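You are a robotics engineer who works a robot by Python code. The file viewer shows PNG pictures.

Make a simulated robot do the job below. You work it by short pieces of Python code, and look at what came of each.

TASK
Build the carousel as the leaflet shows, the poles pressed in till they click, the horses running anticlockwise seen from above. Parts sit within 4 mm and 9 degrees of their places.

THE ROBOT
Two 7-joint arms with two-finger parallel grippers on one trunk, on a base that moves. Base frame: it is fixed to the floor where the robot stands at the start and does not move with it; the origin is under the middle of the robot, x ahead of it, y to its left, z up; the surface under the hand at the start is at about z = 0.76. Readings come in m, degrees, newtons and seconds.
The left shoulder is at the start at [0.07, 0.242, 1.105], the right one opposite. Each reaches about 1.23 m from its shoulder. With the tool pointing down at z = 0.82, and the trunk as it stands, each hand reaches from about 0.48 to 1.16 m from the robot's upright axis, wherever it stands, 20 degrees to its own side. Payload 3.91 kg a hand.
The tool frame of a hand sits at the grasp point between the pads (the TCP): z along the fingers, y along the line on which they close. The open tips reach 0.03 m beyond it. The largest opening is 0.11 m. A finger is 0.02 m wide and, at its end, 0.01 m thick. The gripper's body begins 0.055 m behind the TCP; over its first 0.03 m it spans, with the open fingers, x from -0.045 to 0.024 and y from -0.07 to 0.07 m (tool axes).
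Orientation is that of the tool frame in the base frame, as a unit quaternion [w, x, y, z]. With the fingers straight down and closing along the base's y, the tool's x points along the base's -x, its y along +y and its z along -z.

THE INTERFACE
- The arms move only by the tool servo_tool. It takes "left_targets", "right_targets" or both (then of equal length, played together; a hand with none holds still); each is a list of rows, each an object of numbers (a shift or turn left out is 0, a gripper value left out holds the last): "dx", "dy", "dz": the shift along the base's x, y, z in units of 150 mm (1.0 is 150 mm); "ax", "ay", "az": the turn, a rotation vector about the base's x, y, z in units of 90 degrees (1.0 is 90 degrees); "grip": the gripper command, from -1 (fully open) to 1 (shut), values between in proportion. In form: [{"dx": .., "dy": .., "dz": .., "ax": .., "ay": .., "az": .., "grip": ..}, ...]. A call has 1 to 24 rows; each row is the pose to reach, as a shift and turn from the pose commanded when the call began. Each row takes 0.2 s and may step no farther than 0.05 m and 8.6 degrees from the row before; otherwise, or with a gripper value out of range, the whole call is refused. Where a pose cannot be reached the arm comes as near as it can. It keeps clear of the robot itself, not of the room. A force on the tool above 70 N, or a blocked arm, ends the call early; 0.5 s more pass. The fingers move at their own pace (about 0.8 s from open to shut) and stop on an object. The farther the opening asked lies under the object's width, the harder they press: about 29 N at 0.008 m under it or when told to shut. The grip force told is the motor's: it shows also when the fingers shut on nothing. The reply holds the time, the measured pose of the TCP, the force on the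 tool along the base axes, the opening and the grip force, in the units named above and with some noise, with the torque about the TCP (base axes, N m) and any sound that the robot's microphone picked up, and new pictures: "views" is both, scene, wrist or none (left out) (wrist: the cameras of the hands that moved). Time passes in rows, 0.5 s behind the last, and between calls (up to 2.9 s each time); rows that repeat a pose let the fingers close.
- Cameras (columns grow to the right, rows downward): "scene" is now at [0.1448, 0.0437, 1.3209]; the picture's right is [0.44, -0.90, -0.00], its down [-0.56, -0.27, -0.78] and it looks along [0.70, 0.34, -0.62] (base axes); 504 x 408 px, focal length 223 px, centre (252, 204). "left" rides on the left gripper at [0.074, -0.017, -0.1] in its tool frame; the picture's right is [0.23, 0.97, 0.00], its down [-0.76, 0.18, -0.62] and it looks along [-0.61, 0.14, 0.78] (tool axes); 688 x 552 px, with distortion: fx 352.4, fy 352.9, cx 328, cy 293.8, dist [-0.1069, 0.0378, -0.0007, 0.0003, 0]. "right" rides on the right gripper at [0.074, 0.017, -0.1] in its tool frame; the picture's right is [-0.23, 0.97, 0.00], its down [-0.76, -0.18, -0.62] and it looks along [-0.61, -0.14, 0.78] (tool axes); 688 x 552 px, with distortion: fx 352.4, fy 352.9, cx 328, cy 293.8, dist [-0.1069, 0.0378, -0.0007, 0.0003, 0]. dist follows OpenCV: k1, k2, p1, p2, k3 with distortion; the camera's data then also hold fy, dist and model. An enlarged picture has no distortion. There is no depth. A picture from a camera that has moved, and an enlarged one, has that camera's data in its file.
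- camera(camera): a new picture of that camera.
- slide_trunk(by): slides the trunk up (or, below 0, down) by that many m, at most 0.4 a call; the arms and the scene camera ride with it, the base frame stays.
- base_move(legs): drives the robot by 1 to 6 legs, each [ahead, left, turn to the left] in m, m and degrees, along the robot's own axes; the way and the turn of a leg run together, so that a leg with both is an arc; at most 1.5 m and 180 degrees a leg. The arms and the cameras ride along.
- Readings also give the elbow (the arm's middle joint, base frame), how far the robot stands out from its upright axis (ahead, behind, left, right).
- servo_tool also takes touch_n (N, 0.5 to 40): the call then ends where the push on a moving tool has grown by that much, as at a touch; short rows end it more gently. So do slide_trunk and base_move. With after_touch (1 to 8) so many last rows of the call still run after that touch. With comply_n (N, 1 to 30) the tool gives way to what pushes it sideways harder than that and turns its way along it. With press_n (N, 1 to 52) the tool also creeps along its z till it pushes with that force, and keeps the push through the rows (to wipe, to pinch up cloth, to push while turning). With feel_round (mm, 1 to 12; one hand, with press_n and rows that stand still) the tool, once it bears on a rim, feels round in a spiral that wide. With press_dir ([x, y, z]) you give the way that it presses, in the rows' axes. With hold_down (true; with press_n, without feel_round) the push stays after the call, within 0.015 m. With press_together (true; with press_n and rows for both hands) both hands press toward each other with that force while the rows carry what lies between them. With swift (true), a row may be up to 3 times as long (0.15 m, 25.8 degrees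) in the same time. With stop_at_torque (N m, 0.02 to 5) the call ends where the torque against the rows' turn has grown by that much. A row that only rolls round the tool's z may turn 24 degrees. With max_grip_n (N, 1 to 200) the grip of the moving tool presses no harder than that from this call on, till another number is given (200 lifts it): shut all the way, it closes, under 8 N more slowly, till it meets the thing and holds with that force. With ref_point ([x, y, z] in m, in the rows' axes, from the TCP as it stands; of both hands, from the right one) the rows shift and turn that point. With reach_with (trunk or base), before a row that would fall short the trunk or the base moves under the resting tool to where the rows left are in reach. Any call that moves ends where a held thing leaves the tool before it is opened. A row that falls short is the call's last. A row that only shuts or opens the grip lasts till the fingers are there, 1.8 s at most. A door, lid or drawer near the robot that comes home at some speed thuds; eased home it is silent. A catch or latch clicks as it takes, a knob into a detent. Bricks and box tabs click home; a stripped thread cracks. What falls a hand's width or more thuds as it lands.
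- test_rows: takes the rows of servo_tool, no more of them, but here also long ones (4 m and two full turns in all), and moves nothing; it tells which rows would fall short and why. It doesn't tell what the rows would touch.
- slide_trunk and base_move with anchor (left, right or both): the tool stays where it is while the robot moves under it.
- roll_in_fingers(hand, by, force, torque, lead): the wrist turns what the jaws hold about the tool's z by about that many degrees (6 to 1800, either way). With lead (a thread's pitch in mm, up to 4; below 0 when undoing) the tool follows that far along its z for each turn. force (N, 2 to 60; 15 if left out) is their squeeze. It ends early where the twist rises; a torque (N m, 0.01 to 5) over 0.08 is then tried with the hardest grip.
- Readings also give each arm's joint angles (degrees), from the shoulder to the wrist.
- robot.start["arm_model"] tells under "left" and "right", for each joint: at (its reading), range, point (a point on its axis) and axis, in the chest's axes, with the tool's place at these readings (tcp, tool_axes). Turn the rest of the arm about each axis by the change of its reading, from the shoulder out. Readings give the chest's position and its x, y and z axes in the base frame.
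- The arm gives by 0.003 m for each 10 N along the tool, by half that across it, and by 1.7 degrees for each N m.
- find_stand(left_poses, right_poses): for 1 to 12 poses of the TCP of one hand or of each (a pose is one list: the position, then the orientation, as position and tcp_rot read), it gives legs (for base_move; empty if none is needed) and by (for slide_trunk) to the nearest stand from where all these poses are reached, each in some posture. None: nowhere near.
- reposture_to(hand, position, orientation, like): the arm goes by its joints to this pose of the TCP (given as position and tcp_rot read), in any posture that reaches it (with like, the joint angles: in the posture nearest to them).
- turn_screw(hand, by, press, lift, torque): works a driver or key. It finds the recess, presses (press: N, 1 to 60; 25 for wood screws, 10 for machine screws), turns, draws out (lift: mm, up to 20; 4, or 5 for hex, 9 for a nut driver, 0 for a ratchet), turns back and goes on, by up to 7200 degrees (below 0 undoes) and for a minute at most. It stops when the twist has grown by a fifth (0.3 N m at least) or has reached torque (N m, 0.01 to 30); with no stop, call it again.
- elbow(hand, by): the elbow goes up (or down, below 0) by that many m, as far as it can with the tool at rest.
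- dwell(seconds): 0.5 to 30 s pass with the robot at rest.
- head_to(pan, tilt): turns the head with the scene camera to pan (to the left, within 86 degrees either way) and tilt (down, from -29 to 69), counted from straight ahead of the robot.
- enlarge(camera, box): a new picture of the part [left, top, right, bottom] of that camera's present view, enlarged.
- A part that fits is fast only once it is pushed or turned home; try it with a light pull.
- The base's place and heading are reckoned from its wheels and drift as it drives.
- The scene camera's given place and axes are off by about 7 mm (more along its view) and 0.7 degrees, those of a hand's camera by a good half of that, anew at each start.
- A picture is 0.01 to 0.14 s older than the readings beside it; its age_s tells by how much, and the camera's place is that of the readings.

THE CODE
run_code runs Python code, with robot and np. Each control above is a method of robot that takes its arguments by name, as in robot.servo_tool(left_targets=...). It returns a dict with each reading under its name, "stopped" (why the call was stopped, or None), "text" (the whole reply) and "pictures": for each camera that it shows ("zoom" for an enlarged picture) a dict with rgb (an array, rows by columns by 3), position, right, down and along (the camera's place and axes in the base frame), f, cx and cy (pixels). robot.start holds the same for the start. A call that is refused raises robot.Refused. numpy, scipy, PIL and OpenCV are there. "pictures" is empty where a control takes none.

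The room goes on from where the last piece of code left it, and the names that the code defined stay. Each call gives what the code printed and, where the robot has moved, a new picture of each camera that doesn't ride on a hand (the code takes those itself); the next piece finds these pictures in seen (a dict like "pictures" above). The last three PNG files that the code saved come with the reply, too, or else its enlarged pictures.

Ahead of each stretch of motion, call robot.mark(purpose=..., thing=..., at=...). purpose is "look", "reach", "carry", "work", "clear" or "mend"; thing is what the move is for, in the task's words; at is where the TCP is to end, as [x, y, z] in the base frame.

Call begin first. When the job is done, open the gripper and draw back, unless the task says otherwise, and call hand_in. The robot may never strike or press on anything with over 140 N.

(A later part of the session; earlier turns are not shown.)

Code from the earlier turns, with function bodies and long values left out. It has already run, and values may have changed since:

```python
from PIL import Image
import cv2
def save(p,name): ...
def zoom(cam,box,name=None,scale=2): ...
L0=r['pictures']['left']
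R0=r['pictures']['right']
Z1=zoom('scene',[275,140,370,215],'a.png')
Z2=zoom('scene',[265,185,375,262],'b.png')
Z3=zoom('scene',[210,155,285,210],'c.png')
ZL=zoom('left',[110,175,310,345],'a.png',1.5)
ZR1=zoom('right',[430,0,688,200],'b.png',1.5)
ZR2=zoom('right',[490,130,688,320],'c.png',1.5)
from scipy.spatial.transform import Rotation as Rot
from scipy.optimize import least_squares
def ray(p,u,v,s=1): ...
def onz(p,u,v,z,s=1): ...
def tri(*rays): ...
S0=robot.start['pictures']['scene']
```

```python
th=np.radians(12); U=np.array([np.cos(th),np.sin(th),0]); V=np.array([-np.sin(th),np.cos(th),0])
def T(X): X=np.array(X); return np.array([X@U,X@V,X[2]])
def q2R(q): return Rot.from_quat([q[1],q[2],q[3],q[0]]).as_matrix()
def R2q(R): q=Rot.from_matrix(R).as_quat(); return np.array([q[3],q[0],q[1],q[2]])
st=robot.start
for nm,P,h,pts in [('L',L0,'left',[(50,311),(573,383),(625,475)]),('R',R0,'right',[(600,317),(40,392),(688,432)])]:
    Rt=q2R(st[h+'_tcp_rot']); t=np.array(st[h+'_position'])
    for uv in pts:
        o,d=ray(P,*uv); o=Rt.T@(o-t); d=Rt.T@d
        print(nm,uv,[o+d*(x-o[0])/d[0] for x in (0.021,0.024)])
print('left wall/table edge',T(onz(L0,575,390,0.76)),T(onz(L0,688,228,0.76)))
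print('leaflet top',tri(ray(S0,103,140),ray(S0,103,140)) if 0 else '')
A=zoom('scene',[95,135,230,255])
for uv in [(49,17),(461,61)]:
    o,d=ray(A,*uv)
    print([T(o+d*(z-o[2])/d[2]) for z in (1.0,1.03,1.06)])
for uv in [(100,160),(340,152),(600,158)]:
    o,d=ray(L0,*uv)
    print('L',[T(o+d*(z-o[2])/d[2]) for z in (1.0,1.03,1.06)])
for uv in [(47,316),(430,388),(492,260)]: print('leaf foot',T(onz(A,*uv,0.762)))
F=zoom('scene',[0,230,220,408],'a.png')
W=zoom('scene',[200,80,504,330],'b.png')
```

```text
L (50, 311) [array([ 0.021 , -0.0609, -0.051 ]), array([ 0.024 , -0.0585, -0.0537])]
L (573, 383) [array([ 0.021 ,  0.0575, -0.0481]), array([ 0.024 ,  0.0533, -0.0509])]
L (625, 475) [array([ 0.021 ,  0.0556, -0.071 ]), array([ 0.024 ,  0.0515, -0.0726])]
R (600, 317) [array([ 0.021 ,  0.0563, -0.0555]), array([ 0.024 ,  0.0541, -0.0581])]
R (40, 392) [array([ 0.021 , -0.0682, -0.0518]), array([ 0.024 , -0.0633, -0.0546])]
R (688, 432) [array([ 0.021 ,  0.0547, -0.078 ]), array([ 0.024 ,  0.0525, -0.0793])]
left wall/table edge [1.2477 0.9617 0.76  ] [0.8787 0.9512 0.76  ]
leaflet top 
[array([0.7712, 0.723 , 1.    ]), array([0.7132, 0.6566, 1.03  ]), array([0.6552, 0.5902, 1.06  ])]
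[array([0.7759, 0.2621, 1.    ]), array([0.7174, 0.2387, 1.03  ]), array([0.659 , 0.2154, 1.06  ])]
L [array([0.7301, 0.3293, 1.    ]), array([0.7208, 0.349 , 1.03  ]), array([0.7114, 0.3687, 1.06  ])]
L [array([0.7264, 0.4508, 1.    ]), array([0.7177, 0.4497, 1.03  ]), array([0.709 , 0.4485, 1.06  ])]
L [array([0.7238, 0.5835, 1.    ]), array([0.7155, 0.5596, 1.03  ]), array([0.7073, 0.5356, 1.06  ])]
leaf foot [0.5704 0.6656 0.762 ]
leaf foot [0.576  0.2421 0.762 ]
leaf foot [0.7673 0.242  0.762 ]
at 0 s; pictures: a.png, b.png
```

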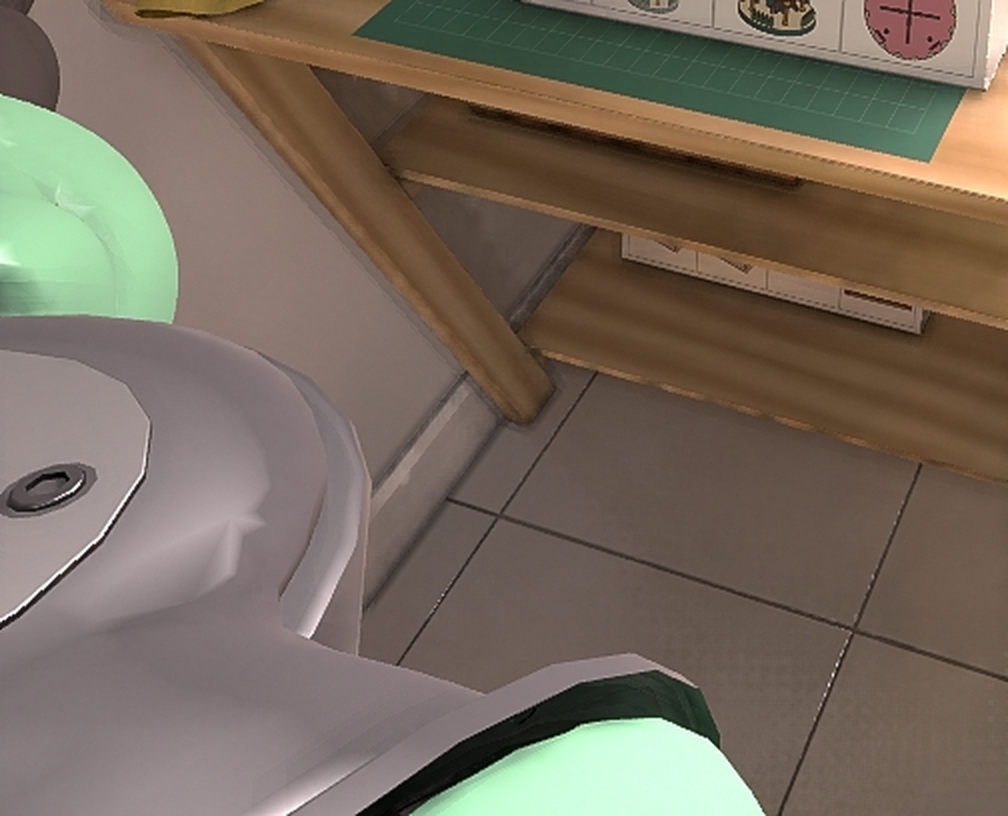

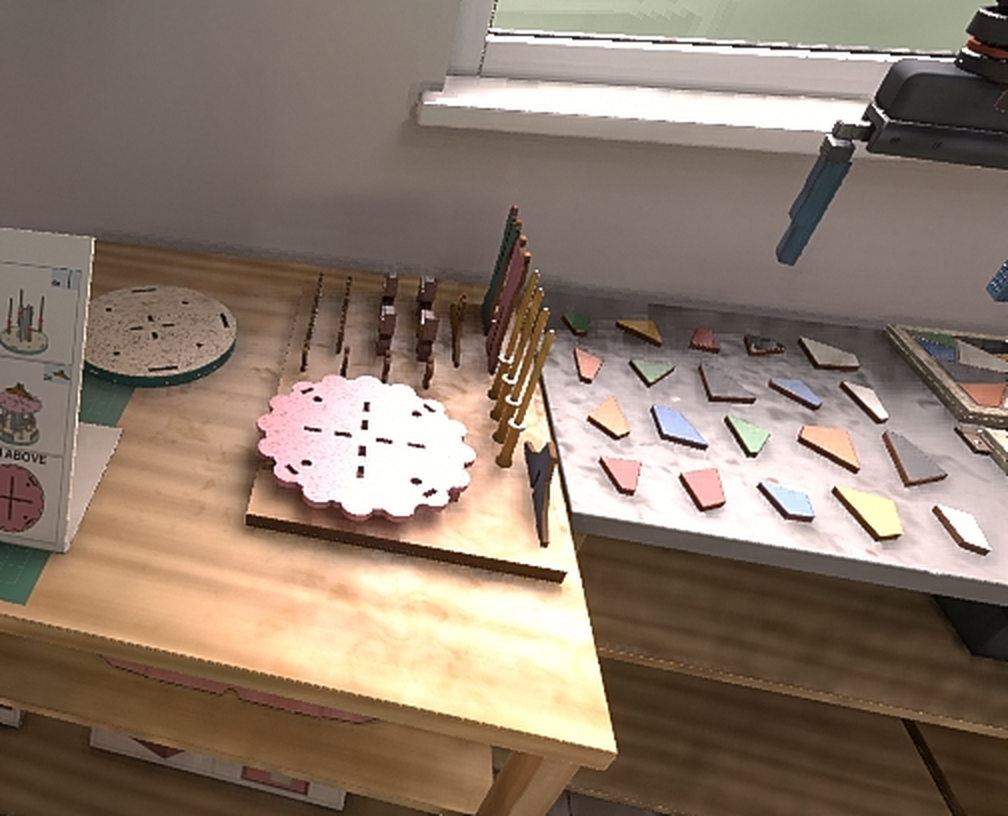

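```python
AM=robot.start['arm_model']
def fk_chest(h,q):
    m=AM[h]; R=np.eye(3); t=np.zeros(3); pts=[]
    for i in range(7):
        p=np.array(m['point'][i]); a=np.array(m['axis'][i]); a=a/np.linalg.norm(a)
        pts.append(R@p+t)
        Ri=Rot.from_rotvec(a*np.radians(q[i]-m['at'][i])).as_matrix()
        t=t+R@(p-Ri@p); R=R@Ri
    return R@np.array(m['tcp'])+t, R@np.array(m['tool_axes']).T, np.array(pts)
Cax=np.array(st['chest axes']); Cp=np.array(st['chest position'])
for h in ('left','right'):
    p,R,pts=fk_chest(h,st[h+'_joint angles']); print(Cp+Cax.T@p,Cp+Cax@p,st[h+'_position'],Cp+Cax.T@pts[3],st[h+'_elbow'])
    print(np.linalg.norm(pts[3]-pts[1]),np.linalg.norm(pts[5]-pts[3]))
def Rz(a): return Rot.from_euler('z',a,degrees=True).as_matrix()
def Rdown(yaw): return Rz(yaw)@np.diag([-1.,1,-1])
def B(u,v,z): return u*U+v*V+np.array([0,0,z])
def ik(h,p,R,chest,hd,q0,w=0.002):
    pc=Rz(hd).T@(p-chest); Rc=Rz(hd).T@R
    lo,hi=np.array(AM[h]['range']).T
    def f(q):
        a,b,_=fk_chest(h,q)
        return np.r_[(a-pc)*100,Rot.from_matrix(b@Rc.T).as_rotvec()*30,w*(q-q0)*np.array([1,1,1,1,1,1,.1])]
    s=least_squares(f,np.clip(q0,lo+1,hi-1),bounds=(lo,hi))
    a,b,pts=fk_chest(h,s.x)
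    return s.x,np.linalg.norm(f(s.x)[:6]),(Rz(hd)@pts.T).T+chest
q0=np.array(st['right_joint angles'])
Cc=np.array([0.967,0.268])
def poses():
    P=[('green',B(1.08,-0.16,0.95),Rdown(12)),('blue',B(0.72,-0.2,0.83),Rdown(12)),('fencepick',B(1.09,0.04,0.82),Rdown(12)),('high',B(1.04,0.3,1.08),Rdown(12))]
    for k in range(4):
        a=24+90*k; P.append(('fence%d'%a,B(*(Cc+0.098*np.array([np.cos(np.radians(a)),np.sin(np.radians(a))])),0.82),Rdown(a+12-90)))
    return P
for (u,v,hd,dz) in [(0.12,0.08,22,0.25),(0.12,0.08,22,0.33),(0.14,0.12,30,0.3),(0.14,0.2,12,0.3)]:
    ch=B(u,v,1.105+dz); print('stand',u,v,hd,dz,'left elbow v',T(Rz(hd)@np.array([0.21,0.854,0])+ch)[1],'left hand',T(Rz(hd)@np.array([0.64,0.59,-0.03])+ch))
    for nm,p,R in poses():
        q,e,pts=ik('right',p,R,ch,hd,q0); print('  ',nm,q.round(0),round(e,2),'elbow',T(pts[3]).round(2))
```

```text
[0.6315 0.5905 1.0835] [0.6318 0.5906 1.0972] [0.6434, 0.5927, 1.0751] [0.2121 0.7637 1.0594] [0.2137, 0.7632, 1.0575]
0.5420362813024561 0.5006354953822448
[ 0.7588 -0.1865  1.1058] [ 0.7587 -0.1866  1.118 ] [0.7701, -0.1851, 1.0983] [ 0.5054 -0.5616  1.0798] [0.5062, -0.5621, 1.0796]
0.5420652158937113 0.5005673878675402
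stand 0.12 0.08 22 0.25 left elbow v 0.9574919383824811 left hand [0.6478 0.7722 1.325 ]
   green [  64.   43.  -70.   72. -108.   86. -144.] 0.0 elbow [ 0.66 -0.42  1.19]
   blue [  47.   68.  -81.  118. -119.   71. -117.] 0.0 elbow [ 0.48 -0.6   1.2 ]
   fencepick [  62.   24.  -75.   56. -113.   78. -139.] 0.0 elbow [ 0.7  -0.25  1.13]
   high [  76.    9.  -75.   60. -108.   95. -121.] 0.0 elbow [ 0.75 -0.11  1.24]
   fence24 [  65.   -1.  -80.   36. -113.   77.  -67.] 0.0 elbow [ 0.7  -0.02  1.14]
   fence114 [  62.    5.  -82.   61. -117.   81. -138.] 0.0 elbow [ 0.7  -0.08  1.11]
   fence204 [  99.    5. -147.   95. -110.   31. -172.] 9.8 elbow [ 0.76 -0.08  1.41]
   fence294 [  61.   19.  -78.   65. -116.   80.   31.] 0.0 elbow [ 0.7  -0.21  1.11]
stand 0.12 0.08 22 0.33 left elbow v 0.9574919383824811 left hand [0.6478 0.7722 1.405 ]
   green [  60.   41.  -71.   67. -110.   81. -146.] 0.0 elbow [ 0.65 -0.41  1.23]
   blue [  43.   64.  -83.  111. -123.   66. -117.] 0.0 elbow [ 0.49 -0.58  1.24]
   fencepick [  59.   20.  -76.   46. -113.   72. -143.] 0.0 elbow [ 0.69 -0.22  1.18]
   high [  72.    8.  -76.   57. -110.   90. -123.] 0.0 elbow [ 0.74 -0.1   1.28]
   fence24 [  63.  -12.  -80.   10. -110.   68.  -80.] 0.04 elbow [0.66 0.08 1.21]
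   fence114 [  58.    2.  -84.   52. -119.   75. -142.] 0.0 elbow [ 0.68 -0.05  1.16]
   fence204 [  91.    4. -147.   88. -114.   30. -172.] 9.63 elbow [ 0.76 -0.08  1.42]
   fence294 [  57.   15.  -79.   56. -117.   75.   28.] 0.0 elbow [ 0.69 -0.18  1.16]
stand 0.14 0.12 30 0.3 left elbow v 0.9970958337348002 left hand [0.5664 0.8789 1.375 ]
   green [  57.   58.  -69.   79. -105.   79. -143.] 0.0 elbow [ 0.67 -0.43  1.24]
   blue [  44.   79.  -89.  118. -122.   57. -114.] 0.0 elbow [ 0.53 -0.56  1.31]
   fencepick [  55.   38.  -73.   65. -112.   74. -136.] 0.0 elbow [ 0.72 -0.27  1.16]
   high [  71.   25.  -73.   75. -109.   93. -116.] 0.0 elbow [ 0.79 -0.13  1.25]
   fence24 [  60.   16.  -78.   53. -115.   76.  -60.] 0.0 elbow [ 0.75 -0.06  1.15]
   fence114 [  57.   19.  -81.   71. -119.   79. -133.] 0.0 elbow [ 0.74 -0.09  1.13]
   fence204 [  94.   17. -147.   98. -116.   34. -172.] 7.61 elbow [ 0.81 -0.07  1.42]
   fence294 [  55.   32.  -76.   74. -117.   77.   35.] 0.0 elbow [ 0.73 -0.22  1.14]
stand 0.14 0.2 12 0.3 left elbow v 1.0539999999999998 left hand [0.78  0.79  1.375]
   green [  63.   36.  -72.   63. -110.   83. -155.] 0.0 elbow [ 0.62 -0.33  1.21]
   blue [  45.   65.  -80.  109. -119.   68. -132.] 0.0 elbow [ 0.39 -0.52  1.23]
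   fencepick [  60.   18.  -77.   49. -114.   75. -149.] 0.0 elbow [ 0.66 -0.18  1.16]
   high [  73.    8.  -77.   65. -110.   93. -126.] 0.0 elbow [ 0.72 -0.09  1.26]
   fence24 [  62.   -2.  -81.   38. -115.   74.  -72.] 0.0 elbow [0.68 0.01 1.16]
   fence114 [  58.    5.  -85.   64. -120.   79. -143.] 0.0 elbow [ 0.66 -0.05  1.12]
   fence204 [  94.    4. -147.   95. -120.   31. -172.] 10.22 elbow [ 0.74 -0.06  1.42]
   fence294 [  58.   16.  -80.   63. -118.   78.   24.] 0.0 elbow [ 0.66 -0.16  1.13]
at 0 s; pictures: none, as the robot has not moved
```

```python
for i in range(4):
    r=robot.camera(camera='right'); p=r['pictures']['right']; print(p['position'],p['along'],p['right'],[k for k in r.keys()])
print(r['text'])
ql=np.array(st['left_joint angles'])
for tgt in [(0.64,0.59,-0.03),(0.62,0.45,-0.18),(0.66,0.42,-0.16),(0.55,0.45,-0.2),(0.6,0.48,-0.22)]:
    q,e,pts=ik('left',np.array(tgt),Rdown(0),np.zeros(3),0,ql); print(tgt,q.round(0),round(e,2),pts[3].round(2))
print(robot.test_rows(left_targets=[dict(dx=-0.03/.15,dy=-0.14/.15,dz=0)])['text'])
```

```text
[ 0.6975 -0.1678  1.199 ] [ 0.6055 -0.1425 -0.7829] [ 0.2281  0.9737 -0.0008] ['stopped', 'text', 'taken', 'pictures']
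[ 0.6975 -0.1678  1.199 ] [ 0.6055 -0.1425 -0.7829] [ 0.2281  0.9737 -0.0008] ['stopped', 'text', 'taken', 'pictures']
[ 0.6975 -0.1678  1.199 ] [ 0.6055 -0.1425 -0.7829] [ 0.2281  0.9737 -0.0008] ['stopped', 'text', 'taken', 'pictures']
[ 0.6975 -0.1678  1.199 ] [ 0.6055 -0.1425 -0.7829] [ 0.2281  0.9737 -0.0008] ['stopped', 'text', 'taken', 'pictures']
taken
(0.64, 0.59, -0.03) [  61.   75.  -38.  105.   89. -115.   26.] 0.0 [ 0.22  0.76 -0.05]
(0.62, 0.45, -0.18) [  50.   71.  -43.  118.   84. -103.   41.] 0.0 [ 0.23  0.74 -0.1 ]
(0.66, 0.42, -0.16) [  55.   65.  -44.  114.   82. -108.   43.] 0.0 [ 0.29  0.72 -0.12]
(0.55, 0.45, -0.2) [ 47.  80. -45. 127.  86. -96.  44.] 0.0 [ 0.17  0.77 -0.06]
(0.6, 0.48, -0.22) [ 46.  77. -45. 119.  83. -96.  38.] 0.0 [ 0.19  0.76 -0.08]
every row is in reach
at 0 s; pictures: scene
```

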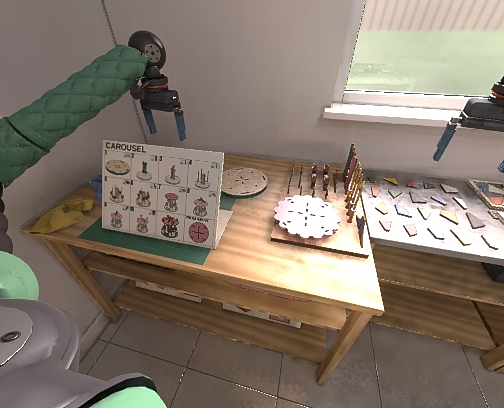

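```python
import pickle
LOG=[]
def show(r,h='right'):
    print('t',r['clock'],'stop',r['stopped'],'|',h,'T',T(r[h+'_position']),'F',r[h+'_contact_force'],'M',r[h+'_moment'],'w',r[h+'_width'],'g',r[h+'_grasp_force'])
    print('   q',r[h+'_joint angles'],'elbow',T(r[h+'_elbow']).round(3),'chest',r['chest position'],'out',r['stands out'])
robot.mark(purpose='reach',thing='carousel parts on the table (raise the trunk to work over the leaflet)',at=[0.77,-0.185,1.368])
r=robot.slide_trunk(by=0.27); print(r['text']); last=r
r2=robot.camera(camera='right'); R1=r2['pictures']['right']; save(R1,'a.png')
r2=robot.camera(camera='left'); L1=r2['pictures']['left']; save(L1,'b.png')
```

```text
clock: 3.7
left_position: [0.6439, 0.5922, 1.3442]
left_tcp_rot: [-0.001, 0.0, 1.0, -0.001]
left_contact_force: [-0.6, 0.5, -1.2]
left_moment: [-0.01, -0.01, 0.01]
left_width: 0.1101
left_grasp_force: 0.0
left_joint angles: [60.5, 76.7, -36.8, 107.0, 90.5, -114.9, 27.2]
left_elbow: [0.2125, 0.7641, 1.331]
right_position: [0.7706, -0.1848, 1.3681]
right_tcp_rot: [-0.001, 0.0, 1.0, -0.002]
right_contact_force: [0.7, 0.4, -0.7]
right_moment: [-0.01, -0.01, -0.01]
right_width: 0.1101
right_grasp_force: 0.0
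right_joint angles: [84.1, 39.7, -61.0, 101.7, -89.8, 115.5, -119.2]
right_elbow: [0.5089, -0.565, 1.35]
trunk travel left (down, up): [-0.82, 0.12]
robot x, y, heading: [0.0048, 0.0039, 0.1]
stands out: [0.835, 0.27, 0.855, 0.656]
chest position: [0.012, 0.0036, 1.3751]
chest axes: [[1.0, 0.0, -0.009], [0.0, 1.0, -0.0025], [0.009, 0.0025, 1.0]]
head pan, tilt: [26.0, 38.1]
at 4 s; pictures: scene, a.png, b.png
```

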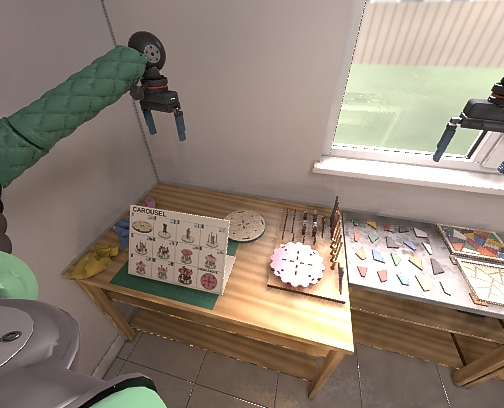

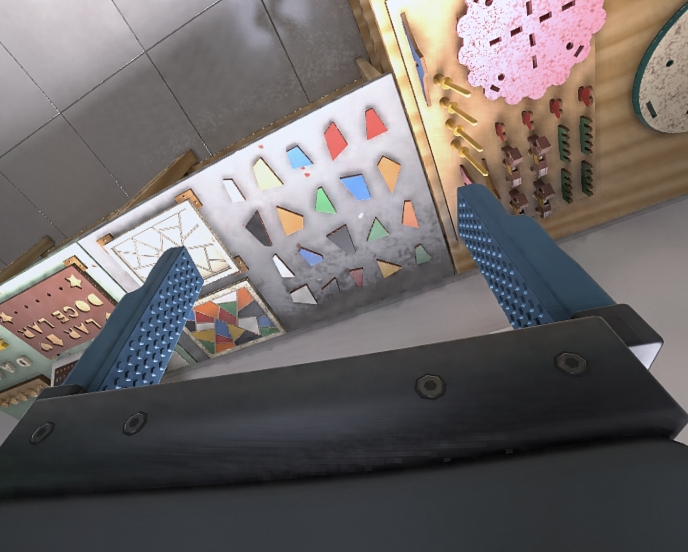

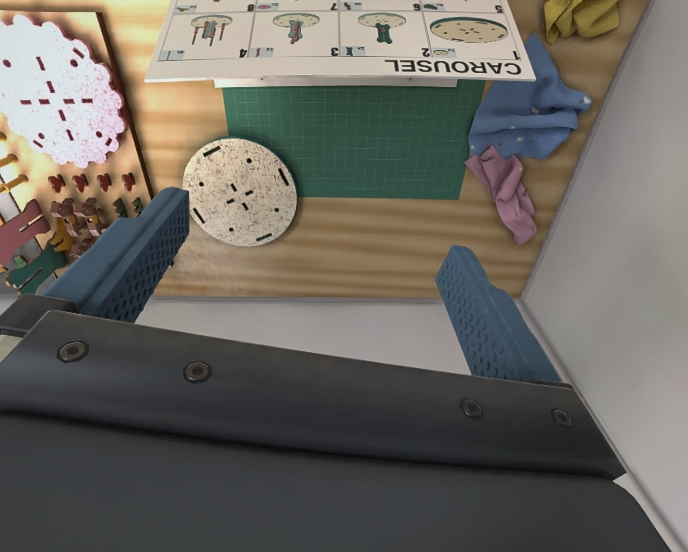

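```python
ZL1=zoom('left',[0,150,170,300],'a.png',1.5)
ZR3=zoom('right',[440,60,620,225],'b.png',1.5)
ZL2=zoom('left',[170,130,310,255],'c.png',1.5)
ZS4=zoom('scene',[262,190,362,305])
ZR4=zoom('right',[390,0,620,150])
ZL3=zoom('left',[0,0,170,170])
print('back wall',T(onz(L1,300,297,0.76)),T(onz(L1,520,300,0.76)),T(onz(R1,560,240,0.76)))
S1=seen['scene']
print('sill',tri(ray(S0,323,108),ray(S1,314,166)),T(tri(ray(S0,323,108),ray(S1,314,166))[0]))
```

```text
back wall [1.2278 0.3856 0.76  ] [1.2269 0.9518 0.76  ] [1.2401 0.0187 0.76  ]
sill (array([1.1521, 0.2007, 1.0535]), array([0.0043, 0.0043])) [ 1.1686 -0.0432  1.0535]
at 4 s; pictures: a.png, b.png, c.png
```

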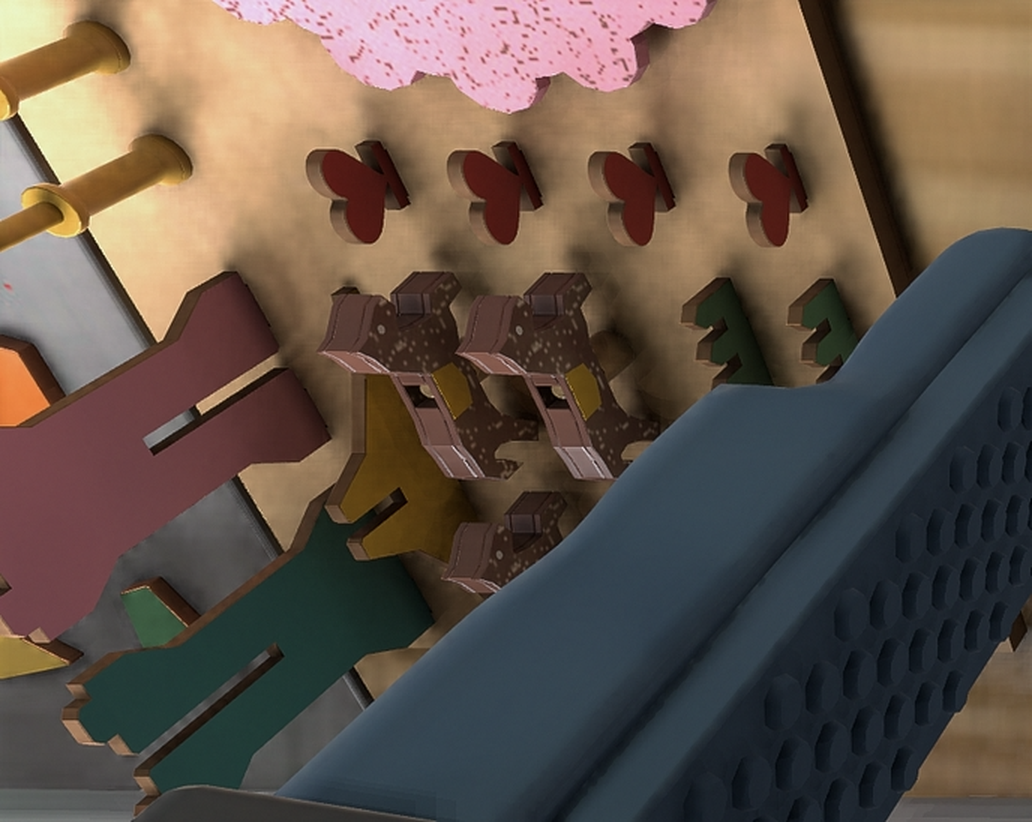

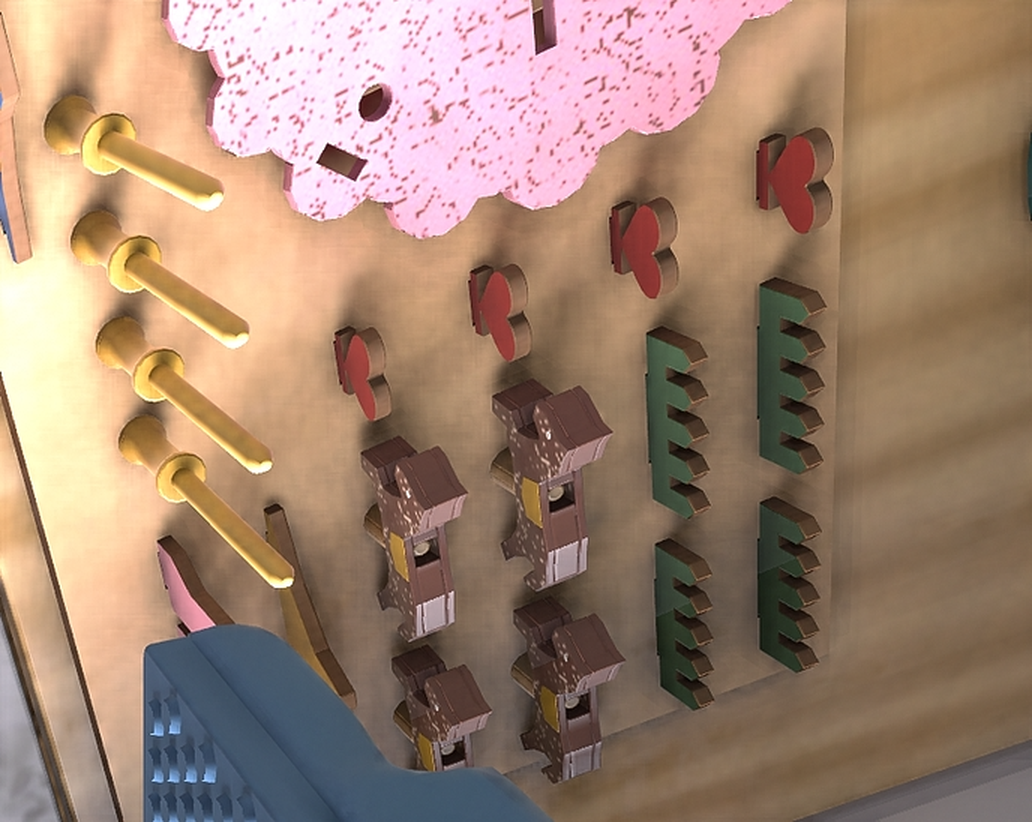

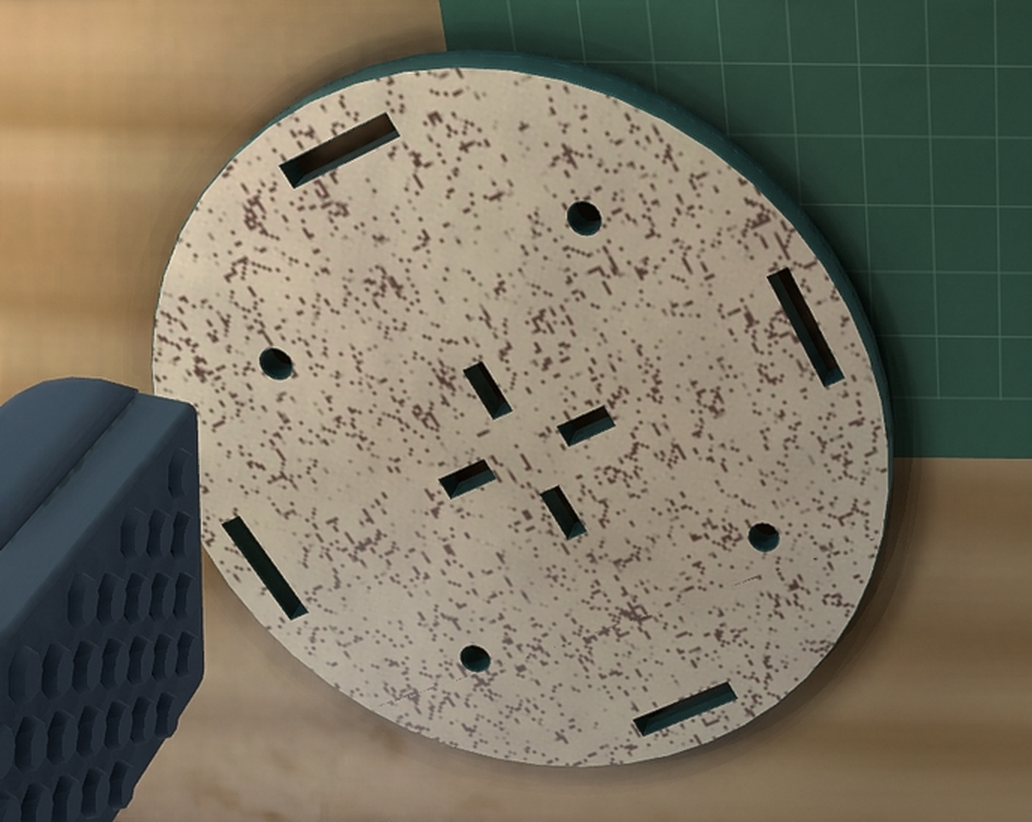

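```python
from scipy.spatial.transform import Slerp
CMD={h:[np.array(last[h+'_position'],float),Rdown(0)] for h in ('left','right')}
GRIP={'left':-1.0,'right':-1.0}
def gw(w): return float(np.clip(1-2*w/0.11,-1,1))
def dense(p0,R0_,g0,wps,blend):
    P=[p0]+[np.array(w[0],float) for w in wps]; Rs=[R0_]; G=[g0]
    for w in wps:
        Rs.append(Rs[-1] if len(w)<2 or w[1] is None else w[1]); G.append(G[-1] if len(w)<3 or w[2] is None else gw(w[2]))
    n=len(P)-1; s=np.linspace(0,n,n*200+1); P=np.array(P)
    def lin(x): return np.stack([np.interp(x,np.arange(n+1),P[:,k]) for k in range(3)],-1)
    X=lin(s)
    for i in range(1,n):
        b=blend[i-1] if hasattr(blend,'__len__') else blend
        l1=np.linalg.norm(P[i]-P[i-1]); l2=np.linalg.norm(P[i+1]-P[i])
        if b<=0 or l1<1e-5 or l2<1e-5: continue
        a1=min(b/l1,0.5); a2=min(b/l2,0.5); m=(s>=i-a1)&(s<=i+a2)
        t=np.where(s[m]<i,0.5*(s[m]-(i-a1))/a1,0.5+0.5*(s[m]-i)/a2)[:,None]
        X[m]=(1-t)**2*lin(i-a1)+2*t*(1-t)*P[i]+t**2*lin(i+a2)
    RR=Slerp(np.arange(n+1),Rot.from_matrix(np.array(Rs)))(s)
    return s,X,RR,np.interp(s,np.arange(n+1),G)
def plan(h,wps,v=0.04,w=7.5,blend=0.03,hold=0,ease=True):
    p0,Rc=CMD[h]; s,X,RR,G=dense(p0,Rc,GRIP[h],wps,blend)
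    seg=np.minimum((s[:-1]+1e-9).astype(int),len(wps)-1)
    vv=np.array(v)[seg] if hasattr(v,'__len__') else v
    c=np.maximum(np.linalg.norm(np.diff(X,axis=0),axis=1)/vv,np.degrees((RR[1:]*RR[:-1].inv()).magnitude())/w)+1e-7
    c=np.r_[0,np.cumsum(c)]; Tt=c[-1]
    if ease and Tt>1.5:
        n=int(np.ceil(Tt+0.9)); wt=np.ones(n); wt[0]=0.6; wt[-1]=0.5
    else:
        n=max(1,int(np.ceil(Tt-1e-3))); wt=np.ones(n)
    tt=np.cumsum(wt)/wt.sum()*Tt; ss=np.interp(tt,c,s)
    sl=Slerp(s,RR); out=[]
    for x in np.clip(ss,0,s[-1]):
        out.append((np.array([np.interp(x,s,X[:,k]) for k in range(3)]),sl(x).as_matrix(),float(np.interp(x,s,G))))
    return out+[out[-1]]*hold
def torows(h,poses,grip=True):
    p0,Rc=CMD[h]; rows=[]; prev=np.zeros(3)
    for p,R,g in poses:
        d=(p-p0)/0.15; rv=Rot.from_matrix(R@Rc.T).as_rotvec()
        a=np.linalg.norm(rv)
        if a>1e-6:
            alt=rv*(1-2*np.pi/a)
            if np.linalg.norm(alt-prev)<np.linalg.norm(rv-prev): rv=alt
        prev=rv; a=rv/(np.pi/2)
        row=dict(dx=float(d[0]),dy=float(d[1]),dz=float(d[2]),ax=float(a[0]),ay=float(a[1]),az=float(a[2]))
        if grip and abs(g-GRIP[h])>1e-9 or (rows and 'grip' in rows[-1]): row['grip']=float(g)
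        rows.append(row)
    return rows
def go(h,wps,v=0.04,w=7.5,blend=0.03,hold=0,test=False,ease=True,quiet=False,**kw):
    global last
    poses=plan(h,wps,v,w,blend,hold,ease)
    if test:
        idx=np.unique(np.linspace(0,len(poses)-1,min(24,len(poses))).round().astype(int))
        t=robot.test_rows(**{h+'_targets':torows(h,[poses[i] for i in idx])})['text']; print(len(poses),'rows:',t); return t
    k=int(np.ceil(len(poses)/24)); 
    for ch in np.array_split(np.arange(len(poses)),k):
        ps=[poses[i] for i in ch]
        r=robot.servo_tool(**{h+'_targets':torows(h,ps)},**kw); last=r
        if r['stopped'] or 'press_n' in kw or 'comply_n' in kw:
            CMD[h]=[np.array(r[h+'_position'],float),ps[-1][1]]; GRIP[h]=ps[-1][2]
            if r['stopped']: break
        else:
            CMD[h]=[ps[-1][0].copy(),ps[-1][1]]; GRIP[h]=ps[-1][2]
    LOG.append((h,CMD[h][0].copy(),CMD[h][1].copy(),{k:v for k,v in r.items() if k!='pictures'}))
    if not quiet:
        show(r,h); print('   err mm',((np.array(r[h+'_position'])-CMD[h][0])*1000).round(1),'deg',np.degrees(Rot.from_matrix(q2R(r[h+'_tcp_rot'])@CMD[h][1].T).as_rotvec()).round(2))
        ex=[l for l in r['text'].split('\n') if not any(l.startswith(k) for k in ('clock','left_','right_','trunk travel','robot x','stands out','chest','head pan'))]
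        if ex: print('   >>',ex)
    return r
def Ry(a): return Rot.from_euler('y',a,degrees=True).as_matrix()
def Rx(a): return Rot.from_euler('x',a,degrees=True).as_matrix()
# left rest pose, in the robot's own axes (the base will turn by 12 deg)
RL=Rz(-62)@Ry(-25)@Rdown(0)
pL=np.array([0.65,0.50,1.14])
cam=pL+RL@np.array([0.074,-0.017,-0.1]); d=RL.T@(np.array([0.967-0.15,0.268-0.14,0.86])-cam); print(d/np.linalg.norm(d),np.linalg.norm(d))
al=np.array([-0.61,0.14,0.78]); ri=np.array([0.23,0.97,0]); dn=np.array([-0.76,0.18,-0.62]); print(328+352*(d@ri)/(d@al),294+352*(d@dn)/(d@al))
go('left',[(pL,RL)],test=True)
q,e,pts=ik('left',pL,RL,np.array([0.012,0.003,1.375]),0,ql); print(q,e,pts[3])
```

```text
[-0.5251 -0.0165  0.8509] 0.6178316310528355
278.95997599708676 246.85850788947778
10 rows: every row is in reach
[ 41.0259  82.5518 -44.9985 113.2528  98.2747 -68.5866 -36.4683] 0.0007097119704035731 [0.1557 0.7758 1.3235]
at 4 s; pictures: scene
```

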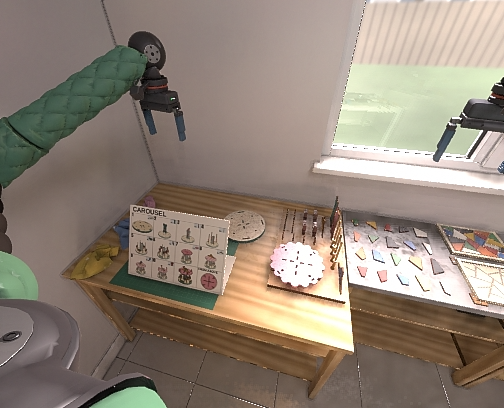

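```python
RL=Rz(-62)@Ry(-33)@Rdown(0); pL=np.array([0.68,0.47,1.13])
robot.mark(purpose='clear',thing='idle left arm, drawn in from the wall before stepping up to the table',at=pL.tolist())
r=go('left',[(pL,RL)])
```

```text
t 7.0 stop None | left T [0.7596 0.3177 1.1333] F [0.7, 0.5, -0.5] M [0.0, 0.0, -0.01] w 0.1101 g 0.0
   q [41.0, 80.6, -44.3, 113.2, 101.1, -62.5, -37.1] elbow [0.32  0.722 1.307] chest [0.011, 0.0028, 1.3725] out [0.834, 0.27, 0.862, 0.656]
   err mm [-3.1 -1.3  3.3] deg [0.23 0.09 0.06]
   >> ["left joints allow a turn about the tool's z of: [130.0, -210.0]"]
at 7 s; pictures: scene
```

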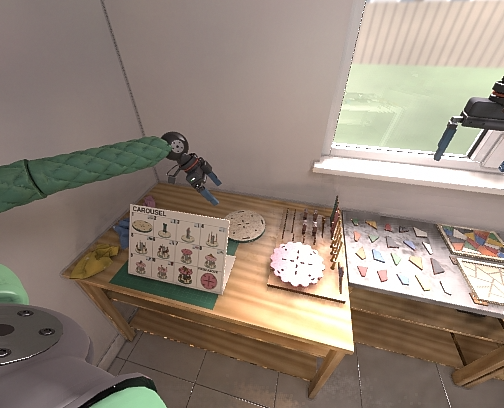

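```python
r=robot.elbow(hand='left',by=-0.3); last=r; show(r,'left'); print(r['text'])
```

```text
t 10.1 stop None | left T [0.7589 0.3178 1.1335] F [0.7, 0.6, -0.6] M [-0.01, -0.01, 0.03] w 0.1101 g 0.0
   q [16.5, 40.5, 10.6, 113.2, 74.0, -106.5, -39.2] elbow [0.339 0.542 0.996] chest [0.0114, 0.0021, 1.3739] out [0.834, 0.27, 0.688, 0.657]
clock: 10.1
left_position: [0.6762, 0.4686, 1.1335]
left_tcp_rot: [0.243, 0.493, 0.822, -0.147]
left_contact_force: [0.7, 0.6, -0.6]
left_moment: [-0.01, -0.01, 0.03]
left_width: 0.1101
left_grasp_force: 0.0
left_joint angles: [16.5, 40.5, 10.6, 113.2, 74.0, -106.5, -39.2]
left_elbow: [0.2194, 0.6006, 0.996]
right_position: [0.7704, -0.1835, 1.3684]
right_tcp_rot: [-0.001, 0.0, 1.0, -0.002]
right_contact_force: [0.1, 0.2, 0.0]
right_moment: [0.01, -0.02, -0.01]
right_width: 0.1101
right_grasp_force: 0.1
right_joint angles: [84.2, 39.6, -61.0, 101.7, -89.8, 115.6, -119.0]
right_elbow: [0.5069, -0.5624, 1.3505]
trunk travel left (down, up): [-0.82, 0.12]
robot x, y, heading: [0.0048, 0.0039, 0.1]
stands out: [0.834, 0.27, 0.688, 0.657]
chest position: [0.0114, 0.0021, 1.3739]
chest axes: [[1.0, 0.0, -0.0088], [0.0, 1.0, -0.0013], [0.0088, 0.0013, 1.0]]
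head pan, tilt: [26.0, 38.1]
at 10 s; pictures: scene
```

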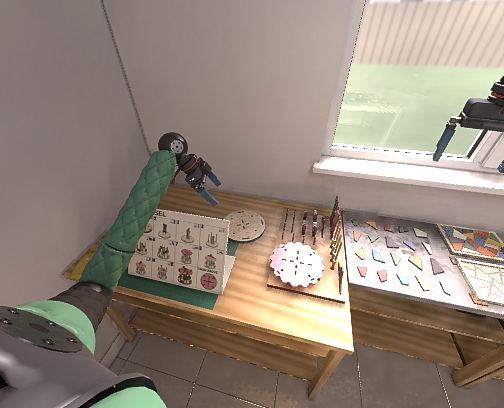

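```python
robot.mark(purpose='reach',thing='carousel parts and base (step up to the table)',at=B(0.92,-0.035,1.368).tolist())
r=robot.base_move(legs=[[0.117,0.168,12]]); last=r; print(r['text'])
```

```text
clock: 12.5
left_position: [0.6641, 0.7852, 1.1336]
left_tcp_rot: [0.258, 0.403, 0.87, -0.121]
left_contact_force: [-0.5, 0.0, 0.0]
left_moment: [-0.01, 0.02, 0.0]
left_width: 0.1101
left_grasp_force: 0.0
left_joint angles: [16.6, 40.6, 10.4, 113.1, 74.1, -106.4, -39.3]
left_elbow: [0.1912, 0.8132, 0.9949]
right_position: [0.8956, 0.1653, 1.3687]
right_tcp_rot: [-0.002, -0.106, 0.994, -0.002]
right_contact_force: [-0.3, 0.8, -0.3]
right_moment: [-0.04, 0.0, 0.02]
right_width: 0.1101
right_grasp_force: 0.0
right_joint angles: [84.2, 39.5, -61.0, 101.6, -89.8, 115.6, -119.1]
right_elbow: [0.7128, -0.2599, 1.3491]
trunk travel left (down, up): [-0.82, 0.12]
robot x, y, heading: [0.1006, 0.1804, 12.3]
stands out: [0.835, 0.27, 0.69, 0.655]
chest position: [0.1139, 0.1869, 1.3742]
chest axes: [[0.9775, 0.2109, -0.0095], [-0.211, 0.9775, -0.0026], [0.0087, 0.0045, 1.0]]
head pan, tilt: [26.0, 38.1]
at 12 s; pictures: scene
```

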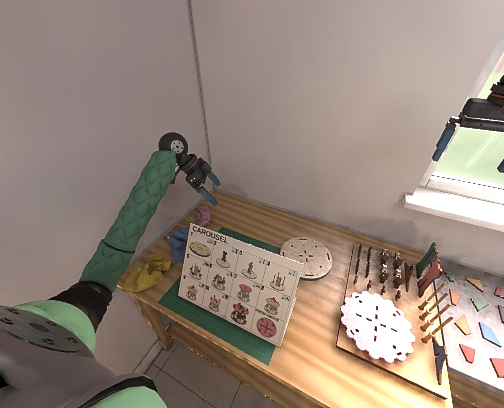

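```python
robot.mark(purpose='look',thing='carousel base and parts tray',at=list(last['right_position']))
r=robot.head_to(pan=0,tilt=44); last=r
CMD['right']=[np.array(r['right_position']),Rdown(12.2)]
CMD['left']=[np.array(r['left_position']),q2R(r['left_tcp_rot'])]
S2=r['pictures']['scene']
R2=robot.camera(camera='right')['pictures']['right']; save(R2,'a.png')
L2=robot.camera(camera='left')['pictures']['left']; save(L2,'b.png')
show(r)
```

```text
t 13.8 stop None | right T [ 0.9084 -0.0252  1.3677] F [0.2, 0.9, -0.3] M [0.01, -0.01, -0.01] w 0.1101 g 0.1
   q [84.2, 39.5, -61.0, 101.7, -89.8, 115.5, -119.0] elbow [ 0.643 -0.402  1.349] chest [0.1138, 0.1849, 1.374] out [0.834, 0.27, 0.689, 0.656]
at 14 s; pictures: scene, a.png, b.png
```

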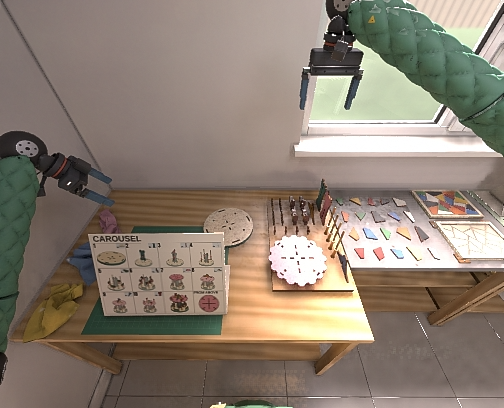

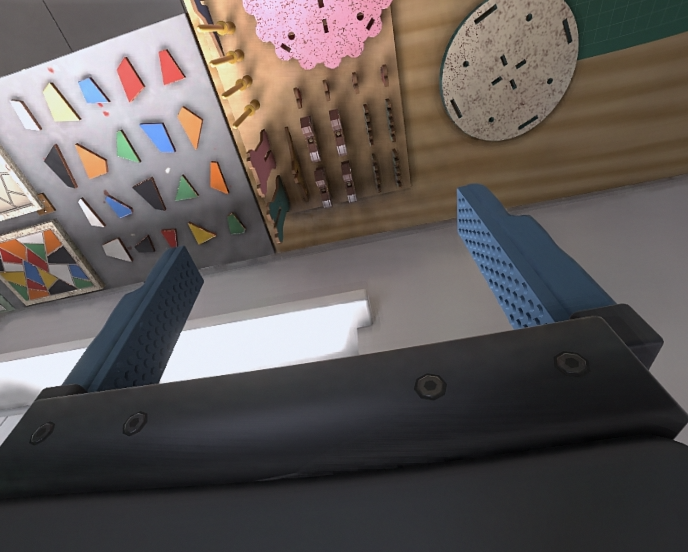

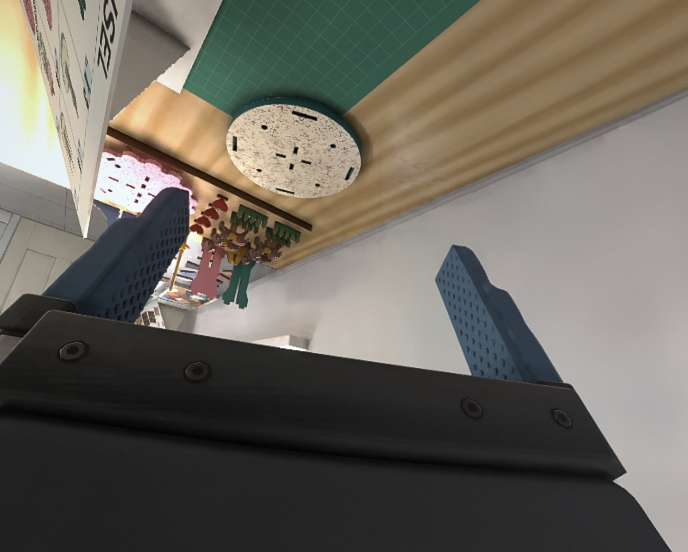

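```python
def saveup(p,name,scale=1.5,rot=False):
    im=Image.fromarray(p['rgb'].astype(np.uint8)); im=im.resize((int(im.width*scale),int(im.height*scale)),Image.LANCZOS)
    if rot: im=im.rotate(180)
    im.save(name)
PIC={}
PIC['r0_disc']=zoom('right',[425,0,605,145],'a.png',1.5)
PIC['r0_tray']=zoom('right',[215,60,425,250],'b.png',1.5)
PIC['r0_roof']=zoom('right',[230,0,400,100])
PIC['l0_disc']=zoom('left',[218,85,372,208])
PIC['l0_tray']=zoom('left',[180,190,325,312],'c.png',1.5)
PIC['s0_disc']=zoom('scene',[188,192,272,260])
PIC['s0_roof']=zoom('scene',[258,226,342,294])
PIC['s0_tray']=zoom('scene',[262,172,352,245])
PIC['s0_blue']=zoom('scene',[290,225,374,293])
```

```text
at 14 s; pictures: a.png, b.png, c.png
```

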